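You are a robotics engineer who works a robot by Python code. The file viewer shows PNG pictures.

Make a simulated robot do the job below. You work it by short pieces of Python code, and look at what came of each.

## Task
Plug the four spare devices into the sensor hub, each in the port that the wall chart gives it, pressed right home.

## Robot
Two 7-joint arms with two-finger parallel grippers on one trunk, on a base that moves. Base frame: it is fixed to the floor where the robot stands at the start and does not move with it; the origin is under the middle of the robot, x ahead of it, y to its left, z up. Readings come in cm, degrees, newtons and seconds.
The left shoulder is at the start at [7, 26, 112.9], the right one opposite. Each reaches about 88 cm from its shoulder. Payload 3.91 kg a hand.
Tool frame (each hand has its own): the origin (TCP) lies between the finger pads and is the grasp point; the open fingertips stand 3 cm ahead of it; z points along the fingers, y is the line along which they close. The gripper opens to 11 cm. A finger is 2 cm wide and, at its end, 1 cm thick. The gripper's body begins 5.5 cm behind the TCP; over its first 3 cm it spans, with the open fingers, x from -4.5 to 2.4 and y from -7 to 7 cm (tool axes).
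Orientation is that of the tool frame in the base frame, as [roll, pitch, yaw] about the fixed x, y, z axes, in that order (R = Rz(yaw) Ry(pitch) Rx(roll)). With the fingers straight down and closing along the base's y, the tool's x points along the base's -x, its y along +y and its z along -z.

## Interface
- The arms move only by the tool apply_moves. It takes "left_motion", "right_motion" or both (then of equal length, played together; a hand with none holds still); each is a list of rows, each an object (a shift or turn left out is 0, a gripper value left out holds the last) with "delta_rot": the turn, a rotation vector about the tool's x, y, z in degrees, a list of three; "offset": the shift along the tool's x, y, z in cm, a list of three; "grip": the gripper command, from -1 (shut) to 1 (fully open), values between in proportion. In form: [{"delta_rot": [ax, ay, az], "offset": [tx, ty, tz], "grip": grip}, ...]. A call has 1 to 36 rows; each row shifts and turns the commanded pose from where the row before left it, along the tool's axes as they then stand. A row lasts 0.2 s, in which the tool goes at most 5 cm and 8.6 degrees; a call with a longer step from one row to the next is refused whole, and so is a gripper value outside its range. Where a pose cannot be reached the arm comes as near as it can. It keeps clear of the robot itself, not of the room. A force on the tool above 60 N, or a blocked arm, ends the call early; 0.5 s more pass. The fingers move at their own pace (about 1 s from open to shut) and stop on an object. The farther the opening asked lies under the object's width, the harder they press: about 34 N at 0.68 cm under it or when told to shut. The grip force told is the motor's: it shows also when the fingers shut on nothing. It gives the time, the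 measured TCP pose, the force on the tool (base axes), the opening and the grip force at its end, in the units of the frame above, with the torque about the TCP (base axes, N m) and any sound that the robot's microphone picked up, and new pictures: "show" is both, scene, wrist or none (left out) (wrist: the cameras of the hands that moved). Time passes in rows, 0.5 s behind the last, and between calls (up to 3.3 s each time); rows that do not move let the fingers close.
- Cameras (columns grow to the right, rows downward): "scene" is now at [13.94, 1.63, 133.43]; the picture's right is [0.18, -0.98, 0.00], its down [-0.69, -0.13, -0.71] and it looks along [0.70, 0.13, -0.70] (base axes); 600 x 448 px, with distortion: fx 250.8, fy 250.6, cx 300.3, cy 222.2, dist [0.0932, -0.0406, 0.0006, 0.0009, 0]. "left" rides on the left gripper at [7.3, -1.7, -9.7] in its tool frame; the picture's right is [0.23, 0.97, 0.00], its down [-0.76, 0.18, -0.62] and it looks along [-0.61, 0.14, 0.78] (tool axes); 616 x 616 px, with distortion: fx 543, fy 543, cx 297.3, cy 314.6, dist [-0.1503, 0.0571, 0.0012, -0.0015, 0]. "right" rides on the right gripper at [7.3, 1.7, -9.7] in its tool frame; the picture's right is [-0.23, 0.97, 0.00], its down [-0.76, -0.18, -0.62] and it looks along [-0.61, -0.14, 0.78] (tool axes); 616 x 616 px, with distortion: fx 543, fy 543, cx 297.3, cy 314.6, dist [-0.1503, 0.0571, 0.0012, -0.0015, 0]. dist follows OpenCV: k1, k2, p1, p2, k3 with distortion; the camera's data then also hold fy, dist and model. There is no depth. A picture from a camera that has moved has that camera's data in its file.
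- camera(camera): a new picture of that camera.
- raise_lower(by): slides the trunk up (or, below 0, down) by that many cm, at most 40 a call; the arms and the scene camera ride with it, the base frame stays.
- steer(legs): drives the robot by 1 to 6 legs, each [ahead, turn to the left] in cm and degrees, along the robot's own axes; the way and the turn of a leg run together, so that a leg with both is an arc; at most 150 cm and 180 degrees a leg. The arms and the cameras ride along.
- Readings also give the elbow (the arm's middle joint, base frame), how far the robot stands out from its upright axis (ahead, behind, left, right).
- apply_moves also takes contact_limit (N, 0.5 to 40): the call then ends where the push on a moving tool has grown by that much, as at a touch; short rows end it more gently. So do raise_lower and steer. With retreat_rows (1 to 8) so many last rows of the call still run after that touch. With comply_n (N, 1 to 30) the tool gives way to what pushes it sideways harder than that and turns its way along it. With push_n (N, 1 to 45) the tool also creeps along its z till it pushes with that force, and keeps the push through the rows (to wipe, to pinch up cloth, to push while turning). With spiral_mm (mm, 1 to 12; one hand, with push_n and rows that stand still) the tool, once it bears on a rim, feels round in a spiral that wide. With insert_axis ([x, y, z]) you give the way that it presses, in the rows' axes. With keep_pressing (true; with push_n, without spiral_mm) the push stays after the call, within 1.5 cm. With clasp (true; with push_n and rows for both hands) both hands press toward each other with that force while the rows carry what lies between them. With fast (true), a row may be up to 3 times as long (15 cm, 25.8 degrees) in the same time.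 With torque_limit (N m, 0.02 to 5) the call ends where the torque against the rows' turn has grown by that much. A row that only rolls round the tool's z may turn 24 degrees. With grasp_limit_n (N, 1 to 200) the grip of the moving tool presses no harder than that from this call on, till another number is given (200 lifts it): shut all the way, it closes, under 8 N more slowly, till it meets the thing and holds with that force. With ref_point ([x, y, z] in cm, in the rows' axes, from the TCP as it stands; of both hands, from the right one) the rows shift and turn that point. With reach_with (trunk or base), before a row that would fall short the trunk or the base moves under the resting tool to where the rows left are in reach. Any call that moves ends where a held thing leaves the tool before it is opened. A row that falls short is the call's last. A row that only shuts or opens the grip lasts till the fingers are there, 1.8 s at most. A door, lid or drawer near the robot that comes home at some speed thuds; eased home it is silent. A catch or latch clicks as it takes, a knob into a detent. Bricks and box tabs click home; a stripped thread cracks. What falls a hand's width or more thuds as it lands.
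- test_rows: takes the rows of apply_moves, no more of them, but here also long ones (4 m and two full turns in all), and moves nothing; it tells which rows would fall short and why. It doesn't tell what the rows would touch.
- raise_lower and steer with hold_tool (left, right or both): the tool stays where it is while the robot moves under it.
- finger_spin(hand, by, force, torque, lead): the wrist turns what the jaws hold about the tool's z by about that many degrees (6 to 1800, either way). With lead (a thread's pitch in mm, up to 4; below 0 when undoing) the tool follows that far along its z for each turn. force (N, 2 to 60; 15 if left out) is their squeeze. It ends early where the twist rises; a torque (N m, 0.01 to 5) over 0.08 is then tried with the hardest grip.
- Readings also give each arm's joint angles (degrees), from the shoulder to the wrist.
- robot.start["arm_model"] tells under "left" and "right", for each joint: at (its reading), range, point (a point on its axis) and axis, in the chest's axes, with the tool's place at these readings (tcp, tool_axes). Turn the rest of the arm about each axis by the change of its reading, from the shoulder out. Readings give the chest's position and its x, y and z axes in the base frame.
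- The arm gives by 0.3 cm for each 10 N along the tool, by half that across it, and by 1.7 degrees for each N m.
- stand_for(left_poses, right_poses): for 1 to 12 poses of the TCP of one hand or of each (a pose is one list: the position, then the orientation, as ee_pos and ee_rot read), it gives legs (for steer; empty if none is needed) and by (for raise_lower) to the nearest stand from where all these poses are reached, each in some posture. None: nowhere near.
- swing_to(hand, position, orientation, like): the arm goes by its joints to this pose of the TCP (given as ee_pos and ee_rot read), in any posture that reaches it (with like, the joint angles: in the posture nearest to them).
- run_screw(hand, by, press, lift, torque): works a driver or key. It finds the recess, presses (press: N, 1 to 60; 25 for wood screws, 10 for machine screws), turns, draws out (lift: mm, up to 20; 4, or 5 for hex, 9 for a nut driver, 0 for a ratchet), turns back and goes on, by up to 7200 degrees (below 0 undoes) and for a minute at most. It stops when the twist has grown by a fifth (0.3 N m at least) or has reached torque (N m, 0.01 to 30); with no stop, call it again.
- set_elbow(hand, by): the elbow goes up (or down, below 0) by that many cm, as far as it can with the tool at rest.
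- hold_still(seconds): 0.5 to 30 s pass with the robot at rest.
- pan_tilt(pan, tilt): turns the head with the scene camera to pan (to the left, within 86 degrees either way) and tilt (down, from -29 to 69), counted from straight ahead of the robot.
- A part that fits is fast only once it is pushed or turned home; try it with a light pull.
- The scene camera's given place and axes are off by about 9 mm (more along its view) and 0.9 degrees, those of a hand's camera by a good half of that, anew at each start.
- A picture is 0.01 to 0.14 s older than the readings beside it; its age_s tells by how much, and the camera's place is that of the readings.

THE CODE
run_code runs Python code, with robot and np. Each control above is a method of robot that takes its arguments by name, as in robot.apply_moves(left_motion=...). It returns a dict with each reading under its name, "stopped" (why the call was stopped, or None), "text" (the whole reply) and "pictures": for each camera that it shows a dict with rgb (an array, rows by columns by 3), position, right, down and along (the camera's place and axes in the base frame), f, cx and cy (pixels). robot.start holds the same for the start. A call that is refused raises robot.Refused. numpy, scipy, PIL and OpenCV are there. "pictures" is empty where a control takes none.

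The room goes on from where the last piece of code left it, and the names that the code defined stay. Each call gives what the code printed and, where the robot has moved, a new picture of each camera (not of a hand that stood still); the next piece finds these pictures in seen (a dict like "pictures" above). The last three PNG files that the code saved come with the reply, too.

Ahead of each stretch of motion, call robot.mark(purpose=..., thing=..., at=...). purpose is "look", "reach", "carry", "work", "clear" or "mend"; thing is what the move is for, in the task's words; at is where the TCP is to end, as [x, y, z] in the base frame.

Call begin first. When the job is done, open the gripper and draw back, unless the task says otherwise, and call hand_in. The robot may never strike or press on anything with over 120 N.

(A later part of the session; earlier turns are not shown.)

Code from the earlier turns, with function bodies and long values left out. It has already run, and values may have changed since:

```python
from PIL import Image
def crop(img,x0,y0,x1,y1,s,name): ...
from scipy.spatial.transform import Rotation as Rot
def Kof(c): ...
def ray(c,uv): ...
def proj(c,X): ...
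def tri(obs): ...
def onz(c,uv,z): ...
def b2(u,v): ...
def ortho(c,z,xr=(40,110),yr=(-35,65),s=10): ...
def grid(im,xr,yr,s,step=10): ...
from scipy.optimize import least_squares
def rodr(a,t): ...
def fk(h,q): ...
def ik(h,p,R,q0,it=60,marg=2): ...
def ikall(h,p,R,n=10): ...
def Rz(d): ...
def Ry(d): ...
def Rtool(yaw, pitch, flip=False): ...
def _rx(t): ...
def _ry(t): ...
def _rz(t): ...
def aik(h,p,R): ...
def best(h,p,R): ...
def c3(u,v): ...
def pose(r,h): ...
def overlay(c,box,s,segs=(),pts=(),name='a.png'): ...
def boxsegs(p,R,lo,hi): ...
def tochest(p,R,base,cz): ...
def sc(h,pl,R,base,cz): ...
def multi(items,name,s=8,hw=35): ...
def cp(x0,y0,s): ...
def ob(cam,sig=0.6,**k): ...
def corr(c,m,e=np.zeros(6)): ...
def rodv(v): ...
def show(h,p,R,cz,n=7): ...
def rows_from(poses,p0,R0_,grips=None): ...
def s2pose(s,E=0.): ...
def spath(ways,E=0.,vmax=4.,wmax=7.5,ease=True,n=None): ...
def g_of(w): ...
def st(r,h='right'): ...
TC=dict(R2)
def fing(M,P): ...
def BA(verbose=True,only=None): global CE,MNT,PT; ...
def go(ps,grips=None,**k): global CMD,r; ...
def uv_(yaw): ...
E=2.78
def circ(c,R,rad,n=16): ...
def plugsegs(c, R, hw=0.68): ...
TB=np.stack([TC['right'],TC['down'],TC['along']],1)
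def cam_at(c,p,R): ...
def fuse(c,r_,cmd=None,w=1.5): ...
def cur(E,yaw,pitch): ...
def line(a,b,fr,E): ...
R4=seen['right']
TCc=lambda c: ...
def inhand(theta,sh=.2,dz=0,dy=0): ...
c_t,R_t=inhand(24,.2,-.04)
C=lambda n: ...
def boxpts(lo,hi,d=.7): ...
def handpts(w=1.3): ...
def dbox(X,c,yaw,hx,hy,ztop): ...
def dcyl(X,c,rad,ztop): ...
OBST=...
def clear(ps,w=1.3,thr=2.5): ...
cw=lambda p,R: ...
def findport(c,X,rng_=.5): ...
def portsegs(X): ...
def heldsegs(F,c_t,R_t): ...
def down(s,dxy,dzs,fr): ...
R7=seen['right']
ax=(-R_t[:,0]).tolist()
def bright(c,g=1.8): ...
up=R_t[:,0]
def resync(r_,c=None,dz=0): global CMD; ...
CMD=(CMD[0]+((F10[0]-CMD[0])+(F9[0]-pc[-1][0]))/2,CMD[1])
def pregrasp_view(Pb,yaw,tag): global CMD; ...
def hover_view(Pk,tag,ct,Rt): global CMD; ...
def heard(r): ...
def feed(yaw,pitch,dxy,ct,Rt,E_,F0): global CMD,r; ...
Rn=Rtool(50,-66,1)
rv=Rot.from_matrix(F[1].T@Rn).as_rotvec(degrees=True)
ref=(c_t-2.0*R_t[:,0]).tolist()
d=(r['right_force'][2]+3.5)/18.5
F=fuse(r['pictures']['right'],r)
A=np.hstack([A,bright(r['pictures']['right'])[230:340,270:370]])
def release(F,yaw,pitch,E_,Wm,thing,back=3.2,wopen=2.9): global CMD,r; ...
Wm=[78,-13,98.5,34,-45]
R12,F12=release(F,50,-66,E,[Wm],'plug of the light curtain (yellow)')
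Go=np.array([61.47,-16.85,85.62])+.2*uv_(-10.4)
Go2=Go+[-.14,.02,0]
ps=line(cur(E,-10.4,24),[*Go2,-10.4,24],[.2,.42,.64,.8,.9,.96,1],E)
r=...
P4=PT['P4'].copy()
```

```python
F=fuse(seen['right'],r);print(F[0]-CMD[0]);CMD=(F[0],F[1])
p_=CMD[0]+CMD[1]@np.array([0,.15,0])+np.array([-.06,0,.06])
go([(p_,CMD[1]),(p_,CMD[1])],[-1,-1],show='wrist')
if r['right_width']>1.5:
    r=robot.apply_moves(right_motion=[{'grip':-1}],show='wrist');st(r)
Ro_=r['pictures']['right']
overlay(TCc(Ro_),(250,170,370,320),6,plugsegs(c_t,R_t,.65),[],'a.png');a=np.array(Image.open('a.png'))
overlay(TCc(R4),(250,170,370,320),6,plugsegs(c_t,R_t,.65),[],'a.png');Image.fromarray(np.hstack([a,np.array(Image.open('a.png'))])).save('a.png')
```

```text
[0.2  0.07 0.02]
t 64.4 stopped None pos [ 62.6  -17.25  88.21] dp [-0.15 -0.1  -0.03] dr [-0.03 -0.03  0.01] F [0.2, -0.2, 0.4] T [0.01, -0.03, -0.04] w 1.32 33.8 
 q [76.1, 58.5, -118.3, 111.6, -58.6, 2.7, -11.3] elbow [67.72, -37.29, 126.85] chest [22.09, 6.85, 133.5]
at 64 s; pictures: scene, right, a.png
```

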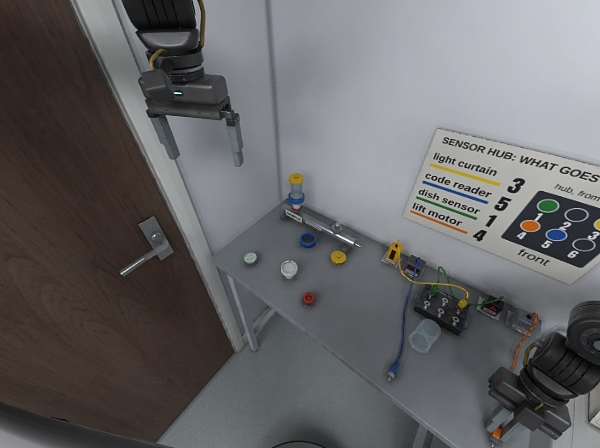

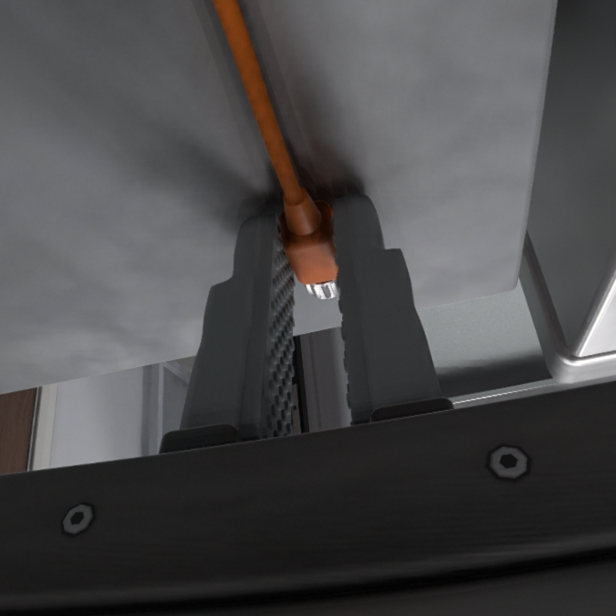

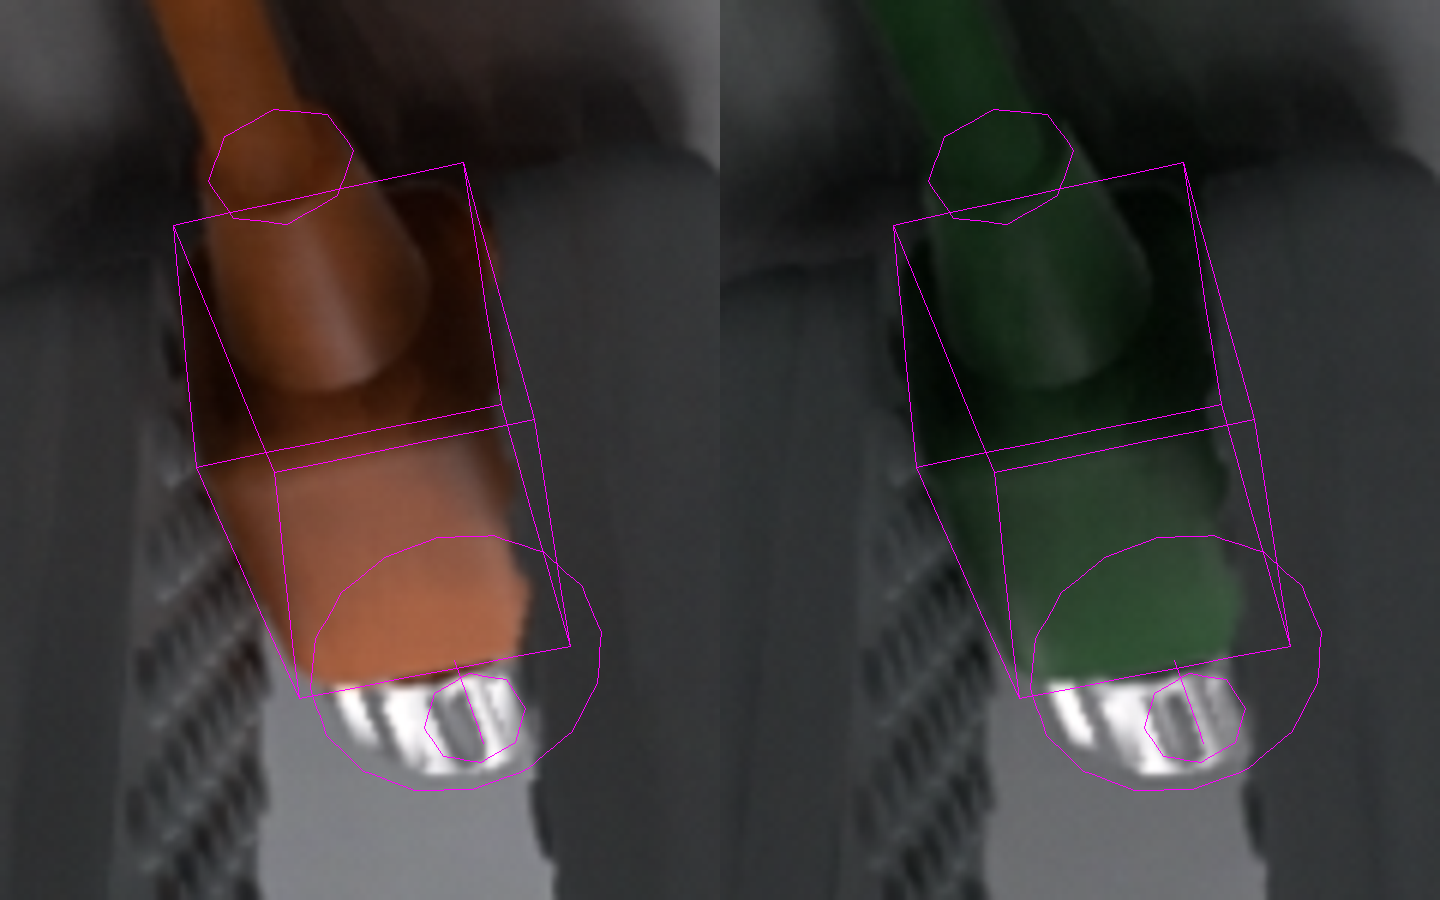

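```python
F=fuse(Ro_,r,CMD,1.);CMD=(F[0],CMD[1])
Wt=[82,-8,103,46,-53]
pa=spath([cur(E,-10.4,24),[64,-17.2,91,-7,18],[73.5,-16.5,99,13,-15],Wt],E,vmax=3.3,wmax=6.5)
pb=spath([Wt,[83.6,-1,100.5,60,-64],[82.8,.25,96,63,-66],[P4[0],P4[1],92.7,63,-66]],E,vmax=2.6,wmax=6)
anc=np.array([91,-22.3,89.3])
print(len(pa),len(pb),clear(pa,thr=3),clear(pb,thr=3),np.round([np.linalg.norm(p+E*R[:,2]-anc) for p,R in pa+pb]))
print(robot.test_rows(right_motion=rows_from(pa+pb+[s2pose([P4[0],P4[1],89,63,-66],E)],*CMD))['text'])
```

```text
18 8 {('fing', 'table'): (1.4, 0)} {('fing', 'garc'): (1.2, 5), ('fing', 'yarc'): (1.7, 7), ('fing', 'p1'): (1.6, 7), ('body', 'glass'): (2.6, 7), ('body', 'p3'): (2.7, 7), ('body', 'yarc'): (2.6, 7)} [29. 28. 27. 26. 24. 23. 22. 22. 21. 20. 20. 20. 20. 20. 20. 21. 21. 22. 22. 23. 24. 25. 25. 25. 24. 24.]
every row is in reach
at 64 s; pictures: scene
```

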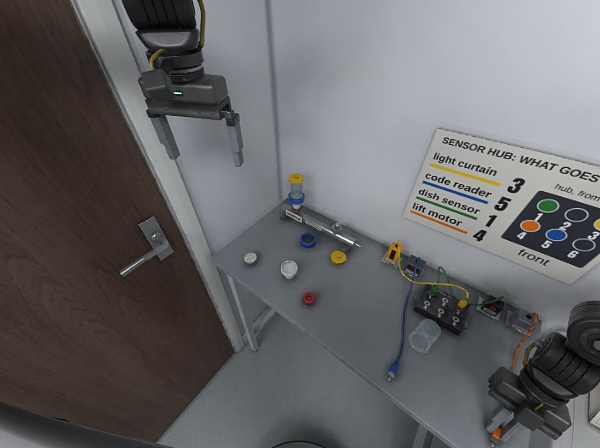

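```python
robot.mark(purpose='carry',thing='plug of the lift motor (orange) to port 4',at=pb[-1][0].tolist())
go(pa)
crop(robot.camera(camera='scene')['pictures']['scene']['rgb'],390,230,560,380,6,'a.png')
```

```text
t 68.6 stopped None pos [ 80.52  -9.64 104.71] dp [ 0.06 -0.04  0.04] dr [-0.01 -0.16 -0.46] F [-0.2, -0.2, 0.8] T [0.0, 0.02, -0.01] w 1.27 33.8 
 q [73.8, 77.9, -105.2, 126.1, -8.1, -26.5, -96.8] elbow [59.1, -46.04, 129.89] chest [22.16, 6.97, 133.77]
at 69 s; pictures: scene, right, a.png
```

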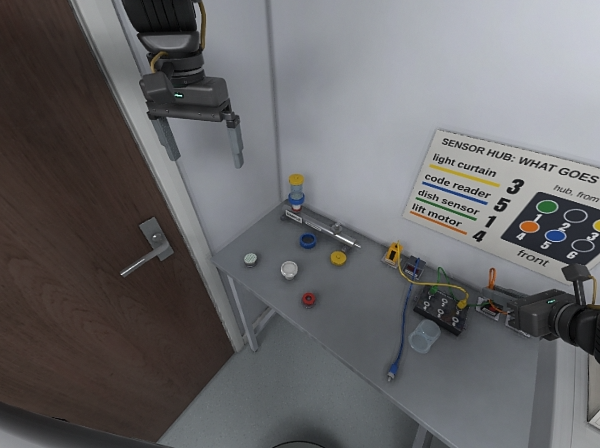

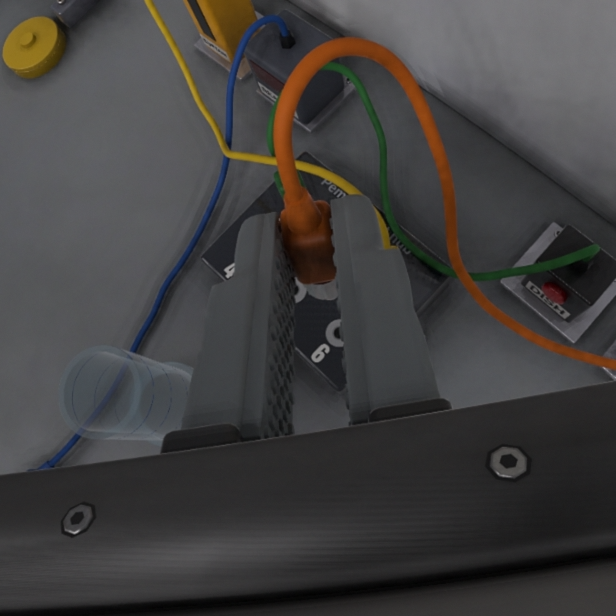

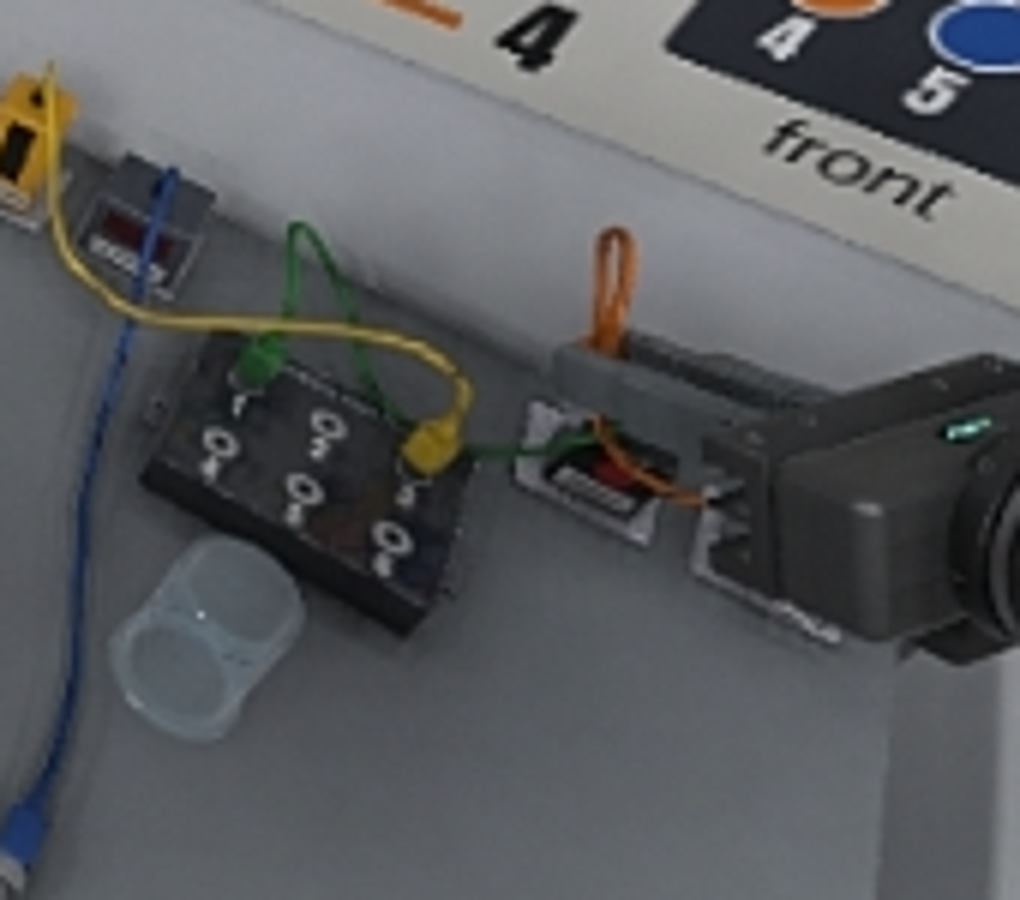

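```python
go(pb)
Fh,ch=hover_view(P4,'',c_t,R_t)
crop(robot.camera(camera='scene')['pictures']['scene']['rgb'],390,230,560,380,6,'b.png')
```

```text
t 70.8 stopped None pos [81.51 -2.22 93.58] dp [-0.02 -0.25 -0.25] dr [-0.25 -0.06 -0.17] F [0.3, -1.1, -0.3] T [-0.02, -0.03, -0.02] w 1.27 33.7 
 q [57.0, 61.3, -108.3, 102.7, 19.2, -2.1, -116.1] elbow [63.81, -39.7, 120.71] chest [22.23, 6.84, 132.9]
fused-cmd [ 0.03 -0.16 -0.15] [-0.25 -0.09 -0.21]
tip [82.75  0.14 89.44] port [82.68  0.29 87.92] pred px [[333.39 312.66]]
at 71 s; pictures: scene, right, a.png, b.png
```

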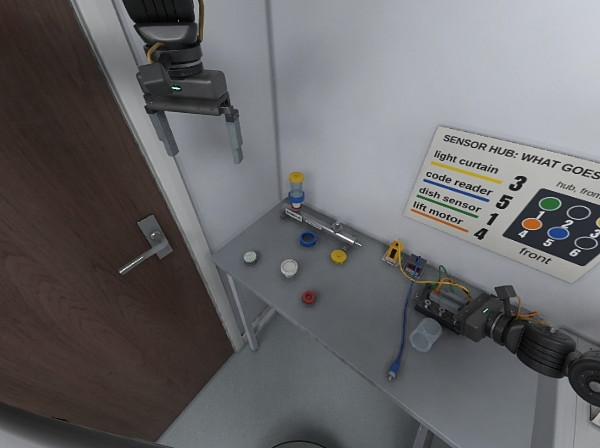

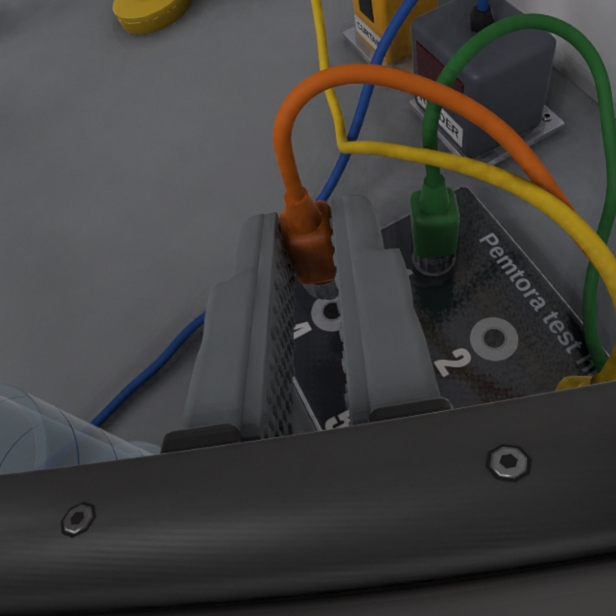

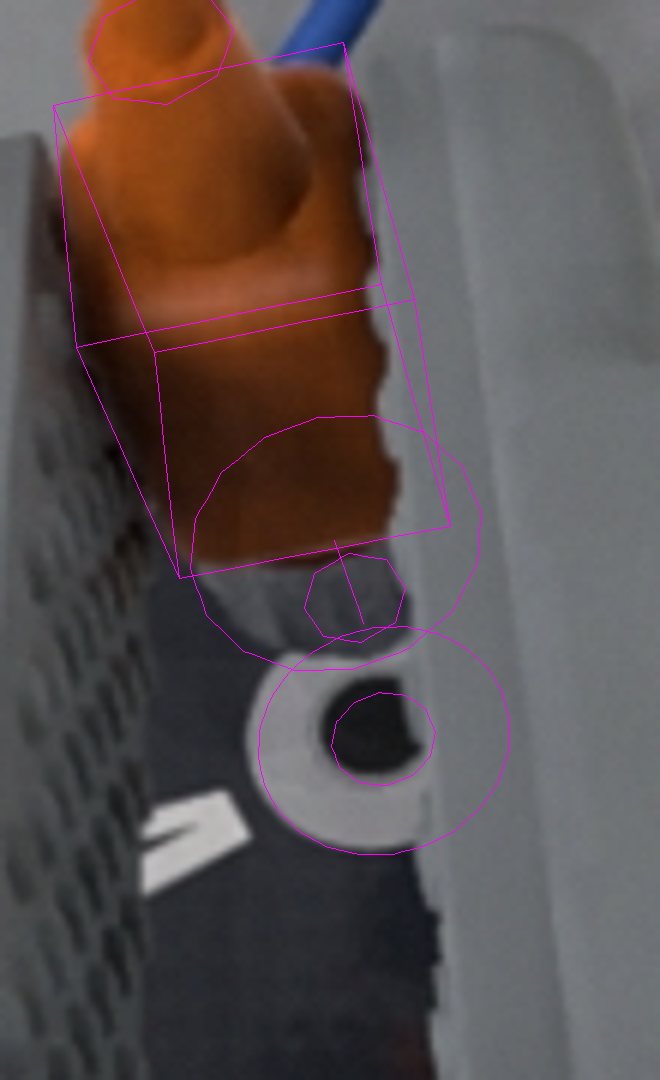

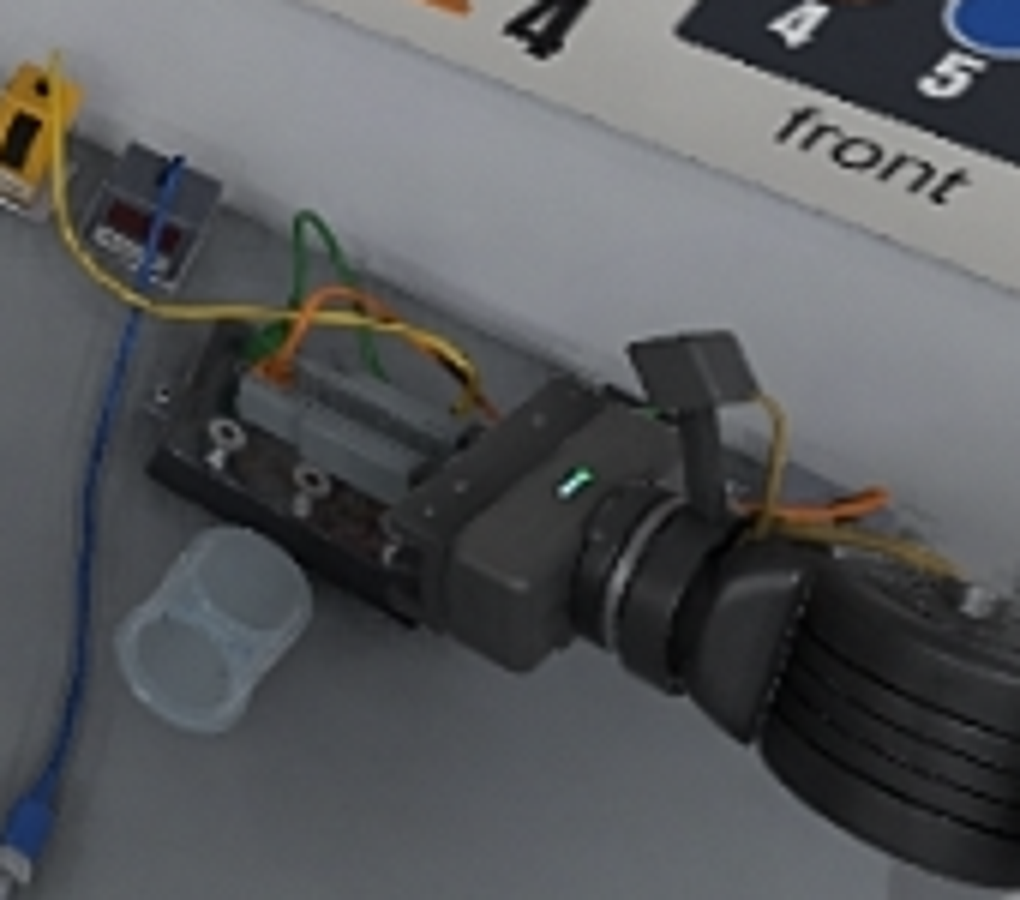

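```python
ct0=corr(TC,MNT['right'])
def ring_ext(X,Rp):
    a=np.linspace(0,2*np.pi,200);U=proj(ct0,X+.73*(np.cos(a)[:,None]*Rp[:,1]+np.sin(a)[:,None]*Rp[:,2]));return U[:,0].min(),U[:,1].max()
def axis_off(left,near,depth,ct,Rt):
    s_=least_squares(lambda d:np.array(ring_ext(ct-depth*Rt[:,0]+d[0]*Rt[:,1]+d[1]*Rt[:,2],Rt))-[left,near],[0,0],diff_step=None,x_scale=.1);return s_.x
e8=cp(270,230,8);e6=cp(270,230,6)
print('green mouth ',axis_off(e8(283,0)[0],e8(0,648)[1],2.9+(87.62-87.92),c_t,R_t))
print('green seated',axis_off(e8(250,0)[0],e8(0,578)[1],2.9+(87.10-87.92),c_t,R_t))
print('yellow rim  ',axis_off(e6(228,0)[0],e6(0,543)[1],2.9+(88.07-87.92),c_t,R_t))
print('yellow seat ',axis_off(e6(194,0)[0],e6(0,460)[1],2.9+(87.06-87.92),c_t,R_t))
e=cp(270,190,6)
d=axis_off(e(246,0)[0],e(0,851)[1],2.9+(89.47-87.92),c_t,R_t);print('orange hover',d)
print((Fh[1]@R_t).round(2))
Y=onz(ch,e(372,726),87.92);print(Y,Y-(Fh[0]+Fh[1]@(c_t-2.9*R_t[:,0])))
```

```text
green mouth  [0.03 0.01]
green seated [ 0.04 -0.02]
yellow rim   [0.05 0.12]
yellow seat  [0.02 0.15]
orange hover [ 0.2  -0.16]
[[-0.   -0.89 -0.46]
 [ 0.    0.46 -0.89]
 [ 1.   -0.    0.  ]]
[82.68  0.4  87.92] [-0.07  0.26 -1.52]
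at 71 s; pictures: none, as the robot has not moved
```

```python
robot.mark(purpose='work',thing='plug of the lift motor (orange) into port 4',at=s2pose([P4[0],P4[1],90.15,63,-66],E)[0].tolist())
tip=feed(63,-66,(-.07,.22),c_t,R_t,E,Fh)
A=np.hstack([bright(r['pictures']['right'])[230:340,270:370],bright(R7)[230:340,270:370]])
Image.fromarray(A).resize((A.shape[1]*6,A.shape[0]*6),Image.BICUBIC).save('a.png')
```

```text
t 73.2 stopped stopped in row 8 (right hand): the force on the tool changed by as much as was asked; the commanded pose now lies on the row's line, as far along as the tool got pos [81.5  -1.97 91.94] dp [ 0.04 -0.22  0.13] dr [-0.09 -0.41 -0.61] F [1.5, -1.7, 0.5] T [-0.07, -0.02, -0.06] w 1.27 34.3 
 q [54.6, 59.5, -108.1, 100.1, 21.1, -1.4, -116.9] elbow [63.92, -38.85, 119.4] chest [22.23, 6.81, 132.89]
["stopped in row 8 (right hand): the force on the tool changed by as much as was asked; the commanded pose now lies on the row's line, as far along as the tool got"]
tip [82.74  0.39 87.76]
at 73 s; pictures: scene, right, a.png
```

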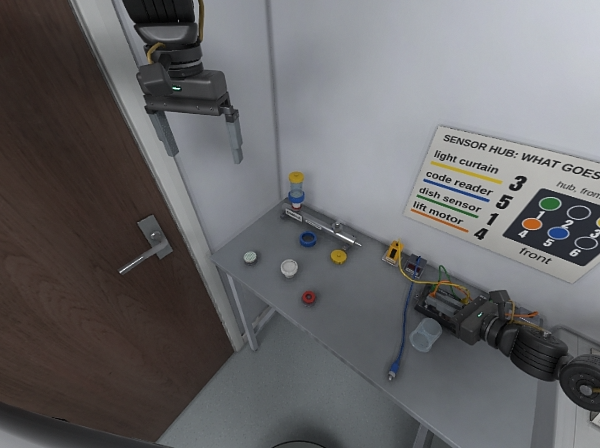

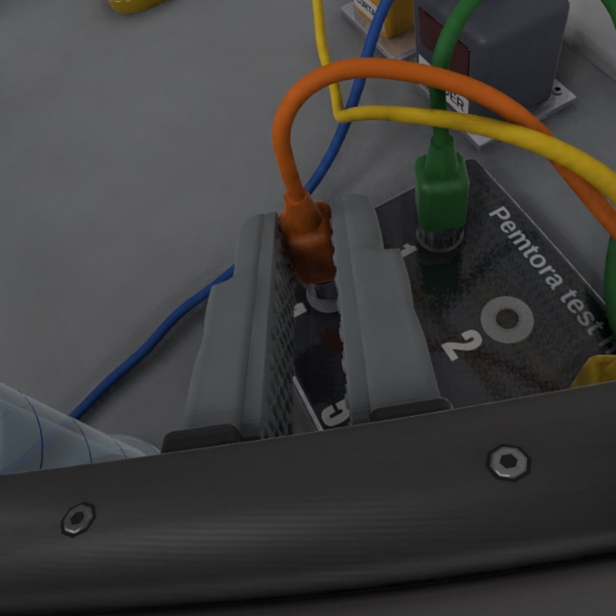

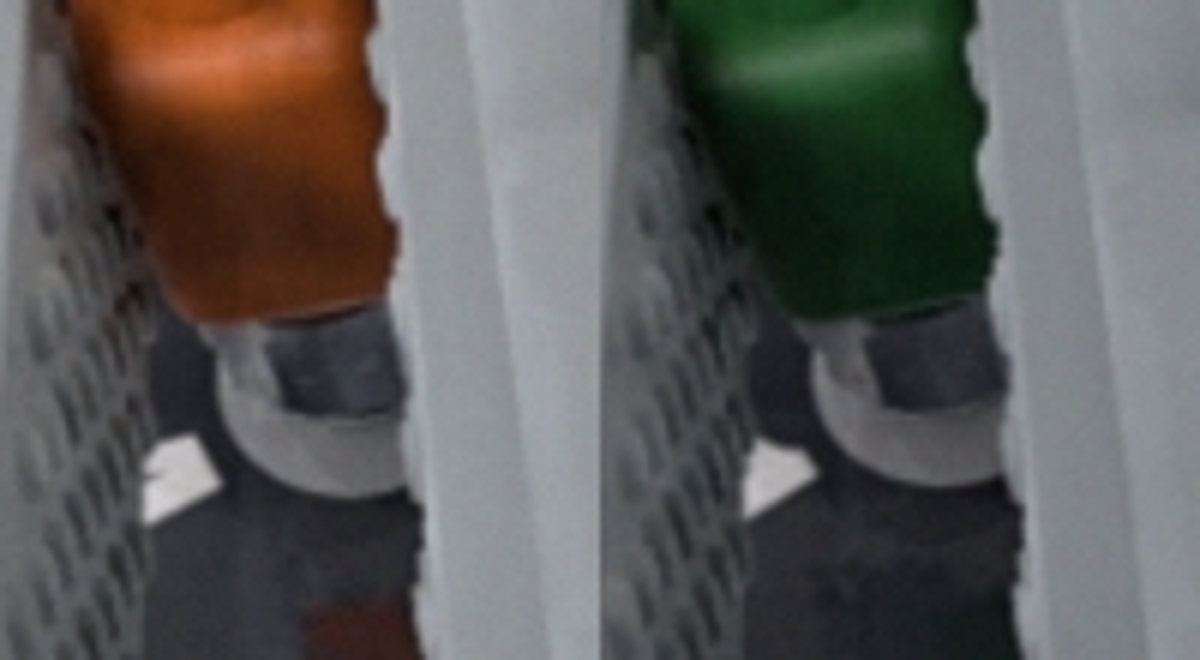

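```python
def press(ct,Rt):
    global r
    axx=(-Rt[:,0]).tolist()
    r=robot.apply_moves(right_motion=[{}]*8,push_n=25,insert_axis=axx,show='wrist');st(r);hd=heard(r);print(hd)
    F=fuse(r['pictures']['right'],r);print('tip',F[0]+F[1]@(ct-2.9*Rt[:,0]))
    A=bright(r['pictures']['right'])[230:350,270:370]
    if 'snap' in str(hd):
        d=(r['right_force'][2]+2.5)/18.8
        r=robot.apply_moves(right_motion=[{'offset':(Rt[:,0]*d/4).tolist()}]*4+[{}]*2,show='wrist');st(r);print(heard(r))
        F=fuse(r['pictures']['right'],r);print('tip',F[0]+F[1]@(ct-2.9*Rt[:,0]))
        A=np.hstack([A,bright(r['pictures']['right'])[230:350,270:370]])
    Image.fromarray(A).resize((A.shape[1]*6,A.shape[0]*6),Image.BICUBIC).save('a.png')
    return F
F=press(c_t,R_t)
```

```text
t 75.0 stopped None pos [81.53 -2.06 91.31] dp [ 0.07 -0.31 -0.5 ] dr [ 0.9  -1.11 -0.58] F [-1.6, -9.0, 24.7] T [0.26, -0.15, -0.09] w 1.27 33.9 
 q [52.9, 58.5, -107.7, 97.7, 23.1, 0.5, -117.2] elbow [63.78, -38.57, 118.82] chest [21.91, 6.93, 132.78]
['heard: snap']
tip [82.77  0.32 87.12]
t 76.3 stopped None pos [81.64 -2.05 91.29] dp [ 0.18 -0.3  -0.52] dr [-0.63  0.09 -0.46] F [0.8, -2.7, -3.9] T [-0.16, 0.02, -0.06] w 1.27 34.1 
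 q [54.1, 59.1, -107.6, 99.5, 20.5, -1.5, -116.8] elbow [63.76, -38.61, 119.16] chest [22.28, 6.8, 132.81]
[]
tip [82.71  0.27 87.08]
at 76 s; pictures: scene, right, a.png
```

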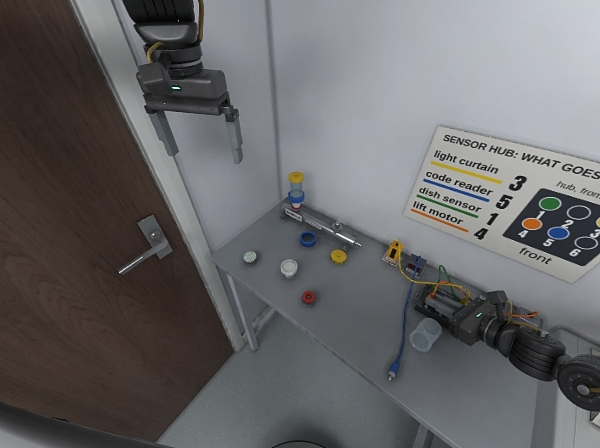

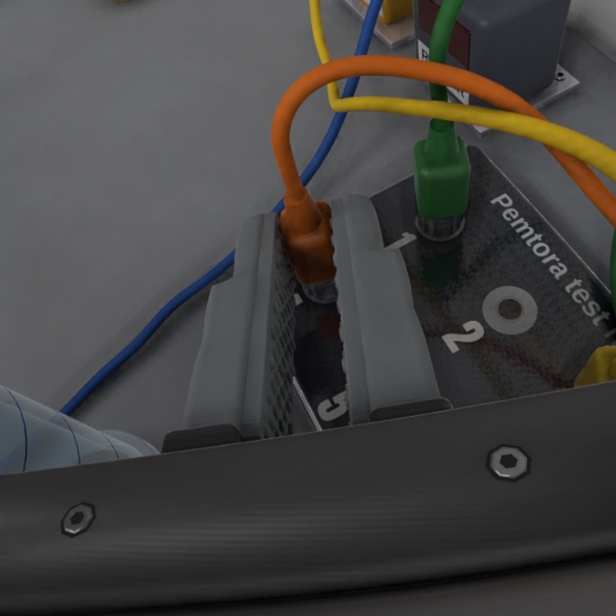

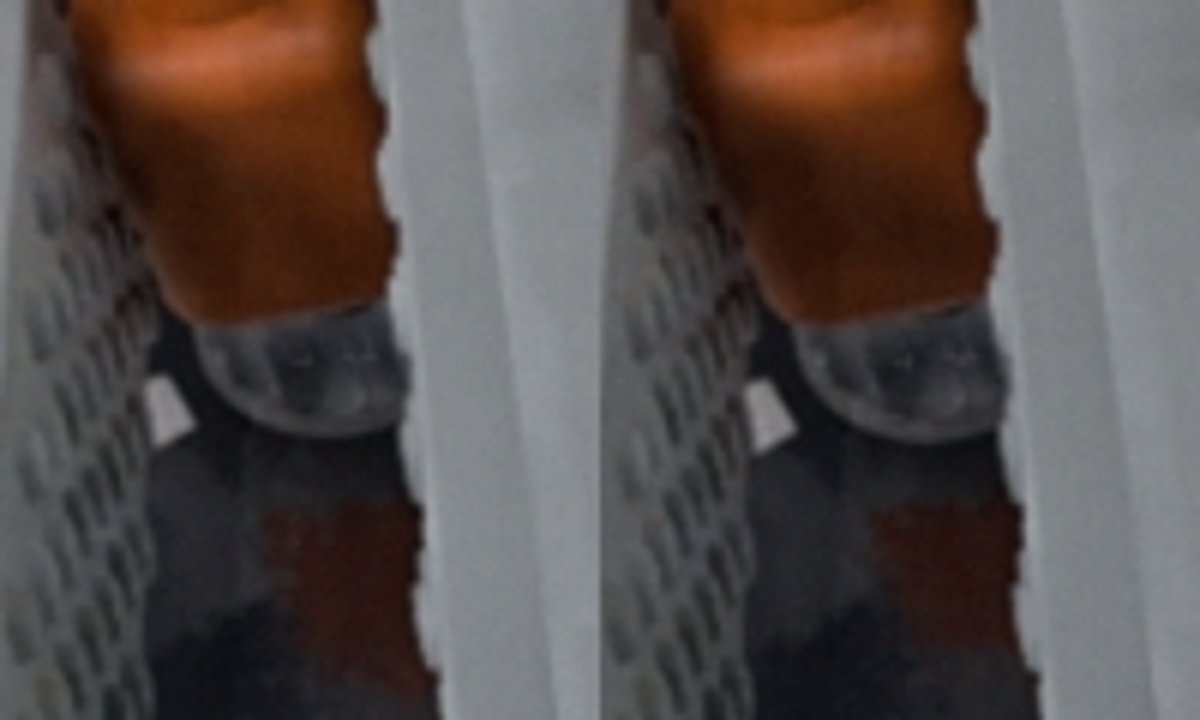

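```python
SEAT4=F;P5=PT['P5'].copy()
OBST['p4']=lambda X:dcyl(X,PT['P4'],.9,92.2)
OBST['glass']=lambda X:dcyl(X,PT['gf'],2.15,93.3)
Gb=np.r_[PT['bb'][:2],85.62]+.2*uv_(-8.9)
for th in (8,10,12,14,16,18):
    Eb=3-(.5-.95*np.sin(np.radians(th)))/np.cos(np.radians(th))
    print(th,round(Eb,2),clear([s2pose([*Gb,-8.9,th],Eb)],2.9,3))
    for yw in (45,52,60): print('    ',yw,clear([s2pose([P5[0],P5[1],90.05,yw,th-92],Eb)],1.3,2.6))
crop(robot.camera(camera='scene')['pictures']['scene']['rgb'],420,260,600,420,6,'a.png')
```

```text
8 2.63 {('fing', 'table'): (0.1, 0), ('cam', 'glass'): (2.1, 0)}
     45 {('fing', 'hub'): (1.3, 0), ('fing', 'yarc'): (2.0, 0), ('fing', 'p4'): (1.5, 0), ('body', 'table'): (1.4, 0), ('body', 'glass'): (2.3, 0), ('body', 'hub'): (2.6, 0), ('wrist', 'table'): (2.1, 0)}
     52 {('fing', 'hub'): (1.3, 0), ('fing', 'p3'): (2.3, 0), ('fing', 'yarc'): (2.0, 0), ('fing', 'p4'): (1.7, 0), ('body', 'table'): (1.4, 0), ('body', 'hub'): (2.5, 0), ('wrist', 'table'): (2.1, 0)}
     60 {('fing', 'hub'): (1.3, 0), ('fing', 'garc'): (2.4, 0), ('fing', 'p3'): (1.9, 0), ('fing', 'yarc'): (2.0, 0), ('fing', 'p4'): (2.0, 0), ('body', 'table'): (1.4, 0), ('body', 'hub'): (2.4, 0), ('wrist', 'table'): (2.1, 0)}
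10 2.66 {('fing', 'table'): (0.1, 0), ('cam', 'glass'): (1.7, 0)}
     45 {('fing', 'hub'): (1.3, 0), ('fing', 'p3'): (2.6, 0), ('fing', 'yarc'): (2.0, 0), ('fing', 'p4'): (1.5, 0), ('body', 'table'): (1.7, 0), ('body', 'glass'): (2.3, 0)}
     52 {('fing', 'hub'): (1.3, 0), ('fing', 'garc'): (2.6, 0), ('fing', 'p3'): (2.3, 0), ('fing', 'yarc'): (2.0, 0), ('fing', 'p4'): (1.7, 0), ('body', 'table'): (1.7, 0)}
     60 {('fing', 'hub'): (1.3, 0), ('fing', 'garc'): (2.4, 0), ('fing', 'p3'): (1.9, 0), ('fing', 'yarc'): (2.0, 0), ('fing', 'p4'): (2.0, 0), ('body', 'table'): (1.7, 0), ('body', 'hub'): (2.6, 0)}
12 2.69 {('fing', 'table'): (0.1, 0), ('cam', 'glass'): (1.4, 0)}
     45 {('fing', 'hub'): (1.3, 0), ('fing', 'p3'): (2.6, 0), ('fing', 'yarc'): (2.0, 0), ('fing', 'p4'): (1.5, 0), ('body', 'table'): (2.0, 0), ('body', 'glass'): (2.3, 0)}
     52 {('fing', 'hub'): (1.3, 0), ('fing', 'garc'): (2.6, 0), ('fing', 'p3'): (2.3, 0), ('fing', 'yarc'): (2.0, 0), ('fing', 'p4'): (1.7, 0), ('body', 'table'): (2.0, 0)}
     60 {('fing', 'hub'): (1.3, 0), ('fing', 'garc'): (2.4, 0), ('fing', 'p3'): (1.9, 0), ('fing', 'yarc'): (2.0, 0), ('fing', 'p4'): (2.0, 0), ('body', 'table'): (2.0, 0)}
14 2.72 {('fing', 'table'): (0.1, 0), ('cam', 'glass'): (1.0, 0)}
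     45 {('fing', 'hub'): (1.3, 0), ('fing', 'p3'): (2.6, 0), ('fing', 'yarc'): (2.0, 0), ('fing', 'p4'): (1.5, 0), ('body', 'table'): (2.4, 0), ('body', 'glass'): (2.2, 0)}
     52 {('fing', 'hub'): (1.3, 0), ('fing', 'garc'): (2.6, 0), ('fing', 'p3'): (2.3, 0), ('fing', 'yarc'): (2.0, 0), ('fing', 'p4'): (1.7, 0), ('body', 'table'): (2.4, 0)}
     60 {('fing', 'hub'): (1.3, 0), ('fing', 'garc'): (2.4, 0), ('fing', 'p3'): (1.9, 0), ('fing', 'yarc'): (2.0, 0), ('fing', 'p4'): (2.0, 0), ('body', 'table'): (2.4, 0)}
16 2.75 {('fing', 'table'): (0.1, 0), ('cam', 'glass'): (0.6, 0)}
     45 {('fing', 'hub'): (1.3, 0), ('fing', 'p3'): (2.6, 0), ('fing', 'yarc'): (2.0, 0), ('fing', 'p4'): (1.5, 0), ('body', 'glass'): (2.2, 0)}
     52 {('fing', 'hub'): (1.3, 0), ('fing', 'garc'): (2.6, 0), ('fing', 'p3'): (2.3, 0), ('fing', 'yarc'): (2.0, 0), ('fing', 'p4'): (1.7, 0)}
     60 {('fing', 'hub'): (1.3, 0), ('fing', 'garc'): (2.4, 0), ('fing', 'p3'): (1.9, 0), ('fing', 'yarc'): (2.0, 0), ('fing', 'p4'): (1.9, 0)}
18 2.78 {('fing', 'table'): (0.1, 0), ('body', 'glass'): (3.0, 0), ('cam', 'glass'): (0.3, 0)}
     45 {('fing', 'hub'): (1.3, 0), ('fing', 'p3'): (2.6, 0), ('fing', 'yarc'): (2.0, 0), ('fing', 'p4'): (1.5, 0), ('body', 'glass'): (2.2, 0)}
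     52 {('fing', 'hub'): (1.3, 0), ('fing', 'garc'): (2.6, 0), ('fing', 'p3'): (2.2, 0), ('fing', 'yarc'): (2.0, 0), ('fing', 'p4'): (1.7, 0)}
     60 {('fing', 'hub'): (1.3, 0), ('fing', 'garc'): (2.4, 0), ('fing', 'p3'): (1.9, 0), ('fing', 'yarc'): (2.0, 0), ('fing', 'p4'): (1.9, 0)}
at 76 s; pictures: a.png
```

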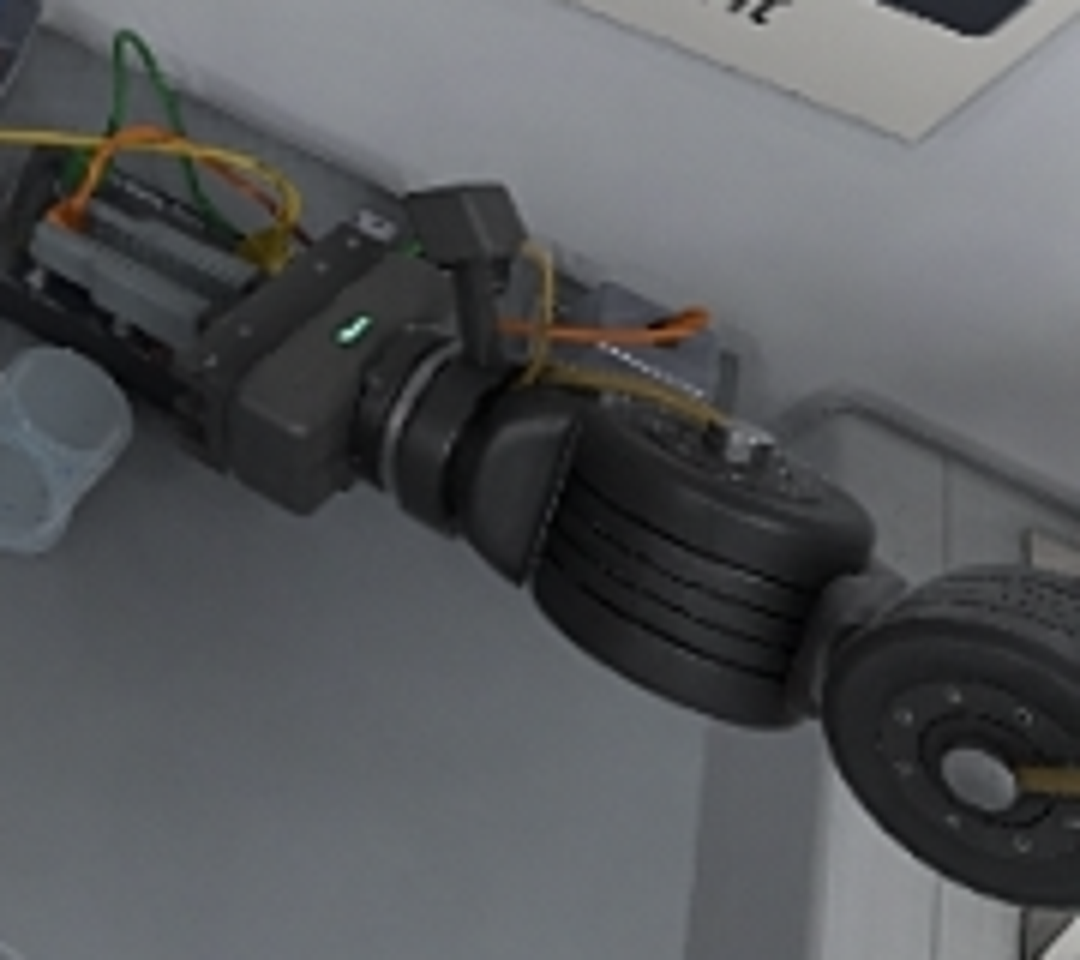

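```python
Sx=robot.camera(camera='scene')['pictures']['scene'];cs=corr(Sx,MNT['scene'])
p,R=F
sg=boxsegs(p+R@TC['position'],R@TB,(-1.9,-1.9,-3.7),(1.9,1.9,.1))+boxsegs(p,R,(-4.5,-5.6,-10),(2.4,5.6,-5.5))
Rw=np.c_[R[:,2],R[:,0],R[:,1]]
sg+=circ(p-19*R[:,2],Rw,5.3,24)+circ(p-13*R[:,2],Rw,4,24)
overlay(cs,(440,270,600,410),7,sg,[p+R@TC['position']],'a.png')
p,R=pose(r,'left');Lc=robot.camera(camera='left')['pictures']['left'];B=np.stack([Lc['right'],Lc['down'],Lc['along']],1)
overlay(cs,(120,30,230,130),9,boxsegs(Lc['position'],B,(-1.9,-1.9,-3.7),(1.9,1.9,.1))+boxsegs(p,R,(-4.5,-5.6,-10),(2.4,5.6,-5.5)),[Lc['position']],'b.png')
```

```text
at 76 s; pictures: a.png, b.png
```

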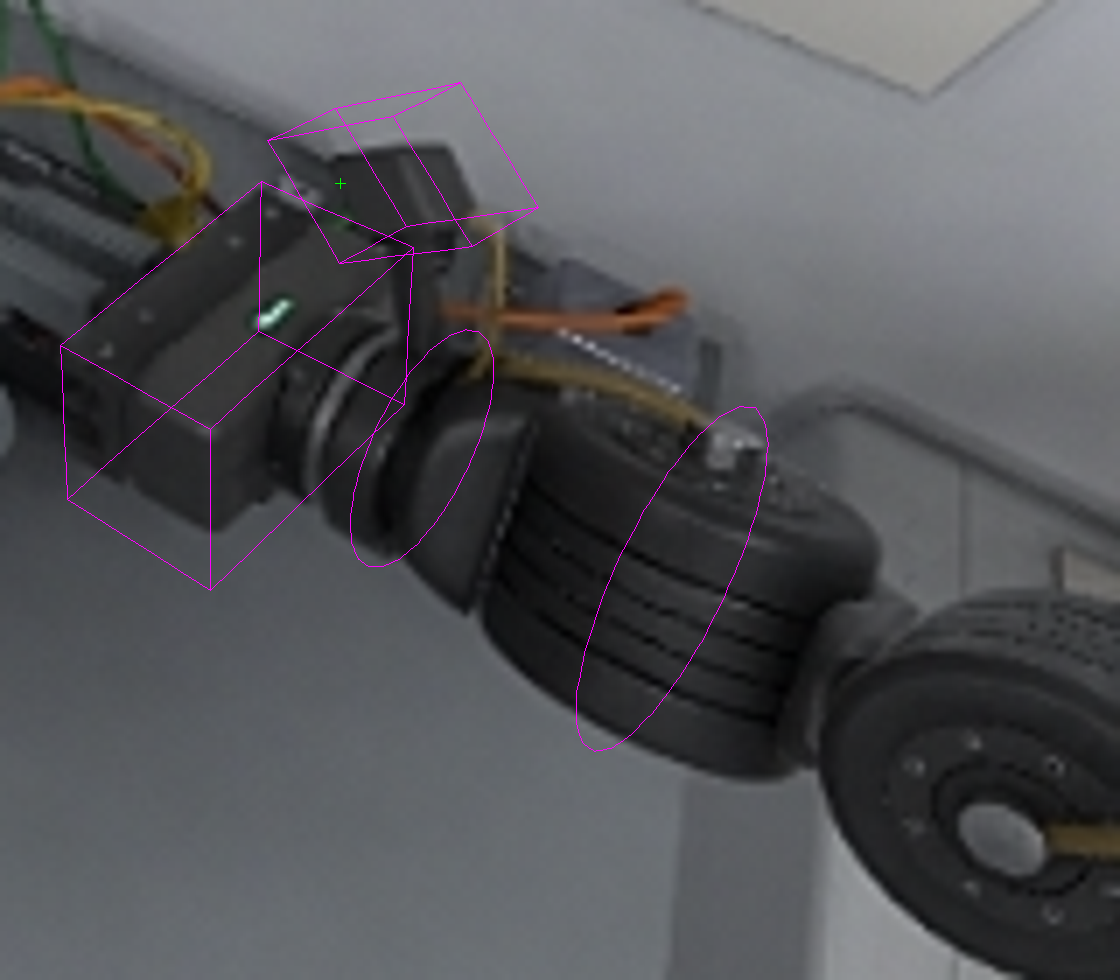

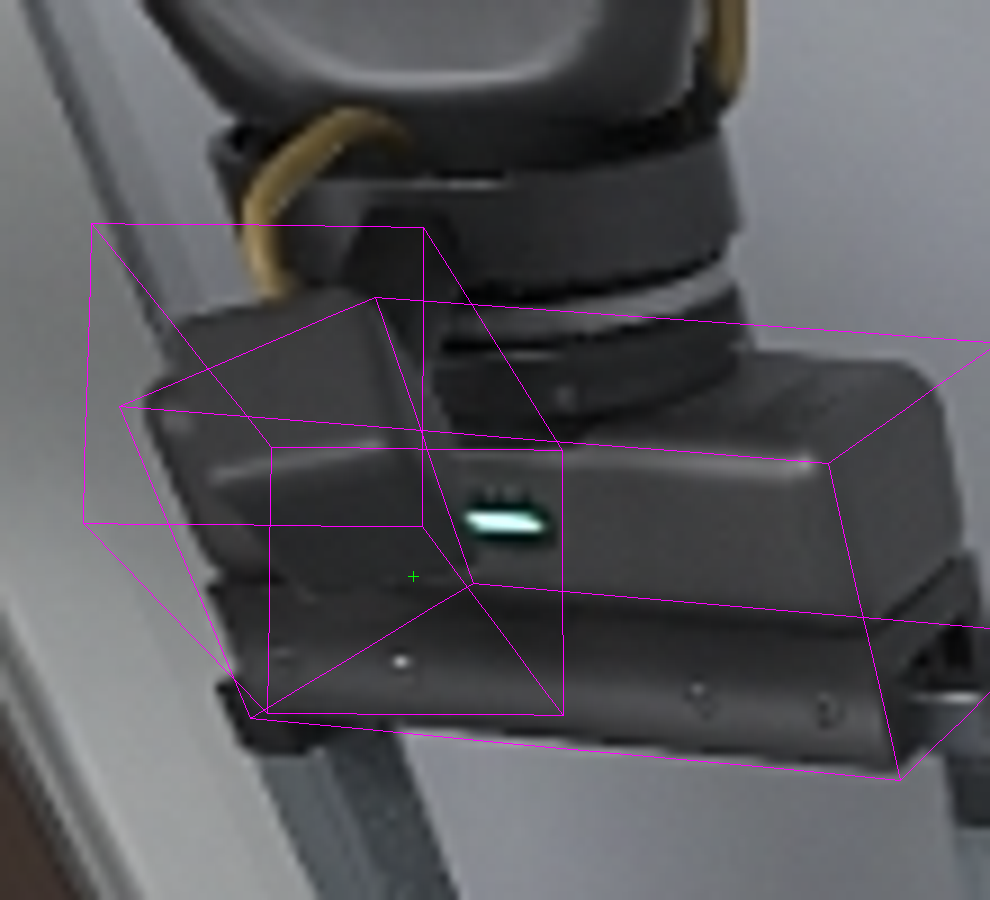

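```python
thb=15;Eb=2.74
OBST['oarc']=lambda X:np.min([dcyl(X,q,.4,z) for q,z in (((82.8,.5),94.5),((84,0),95.5),((85.5,-1.5),95.5),((86.5,-4),94.5))],0)
s=np.r_[F[0]+E*F[1][:,2],63,-66];zt=F[1][:,2]
Wm=[78.5,-7,98.5,48,-50]
pc=spath([s,s+np.r_[-zt*3.2+[0,0,.6],0,0],Wm],E,vmax=3.2,wmax=7);print(clear(pc,2.6))
Wb=[[68.5,-1.5,100,14,-14],[63.4,3.3,93,-7,11],[*(Gb+[.3,-.05,2.2]),-8.9,thb]]
ps=spath([Wm]+Wb,Eb,vmax=3.6,wmax=7.5);print(len(ps),clear(ps,2.9,4))
print(robot.test_rows(right_motion=rows_from(pc+ps+[s2pose([*Gb,-8.9,thb],Eb)],*F))['text'])
```

```text
{('fing', 'hub'): (2.1, 0), ('fing', 'p1'): (1.4, 0), ('fing', 'garc'): (1.0, 0), ('fing', 'p3'): (2.4, 1), ('fing', 'yarc'): (1.3, 0), ('fing', 'p4'): (0.5, 0), ('fing', 'oarc'): (0.4, 0)}
15 {('fing', 'table'): (2.3, 14), ('body', 'glass'): (3.9, 14), ('cam', 'glass'): (3.0, 14)}
every row is in reach
at 76 s; pictures: scene
```

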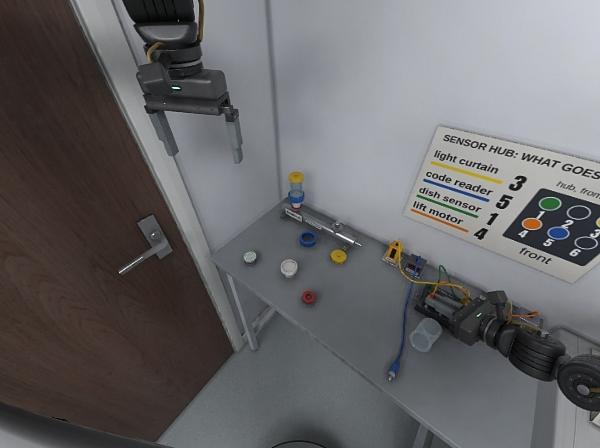

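```python
R14,F14=release(F,63,-66,E,[Wm],'plug of the lift motor (orange)',wopen=2.6)
Image.fromarray(R14['rgb']).save('b.png')
if r['stopped'] is None:
    ps=spath([cur(Eb,48,-50)]+Wb,Eb,vmax=3.6,wmax=7.5)
    robot.mark(purpose='reach',thing='plug of the code reader (blue)',at=s2pose([*Gb,-8.9,thb],Eb)[0].tolist())
    go(ps,[g_of(2.9)]*len(ps))
    c=pregrasp_view(PT['bb'],-8.9,'R15')
```

```text
{('fing', 'hub'): (2.1, 0), ('fing', 'p1'): (1.4, 0), ('fing', 'garc'): (0.9, 0), ('fing', 'p3'): (2.3, 0), ('fing', 'yarc'): (1.2, 0), ('fing', 'p4'): (0.4, 0), ('fing', 'oarc'): (0.4, 0)}
t 79.2 stopped None pos [ 77.05  -8.7  100.15] dp [-0.03 -0.12 -0.14] dr [ 0.73 -0.23  0.08] F [0.4, 0.2, 0.0] T [0.0, -0.03, -0.03] w 2.58 0.0 
 q [65.8, 76.3, -104.5, 127.5, -3.8, -28.5, -102.1] elbow [59.22, -45.65, 127.29] chest [22.23, 6.95, 132.82]
[]
fused-cmd [-0.02 -0.07 -0.12] [ 0.63 -0.12  0.11]
t 82.7 stopped None pos [63.51  3.55 90.43] dp [-0.11 -0.01 -0.04] dr [ 0.27 -0.14  0.02] F [0.2, -0.3, -0.3] T [-0.02, 0.01, 0.01] w 2.86 0.1 
 q [83.6, 26.8, -119.4, 111.6, -56.1, -2.8, 19.4] elbow [74.92, -17.38, 127.77] chest [22.25, 6.84, 133.03]
fused-cmd [-0.13 -0.02 -0.09] [ 0.26 -0.09  0.05]
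at 83 s; pictures: scene, right, b.png, a.png
```

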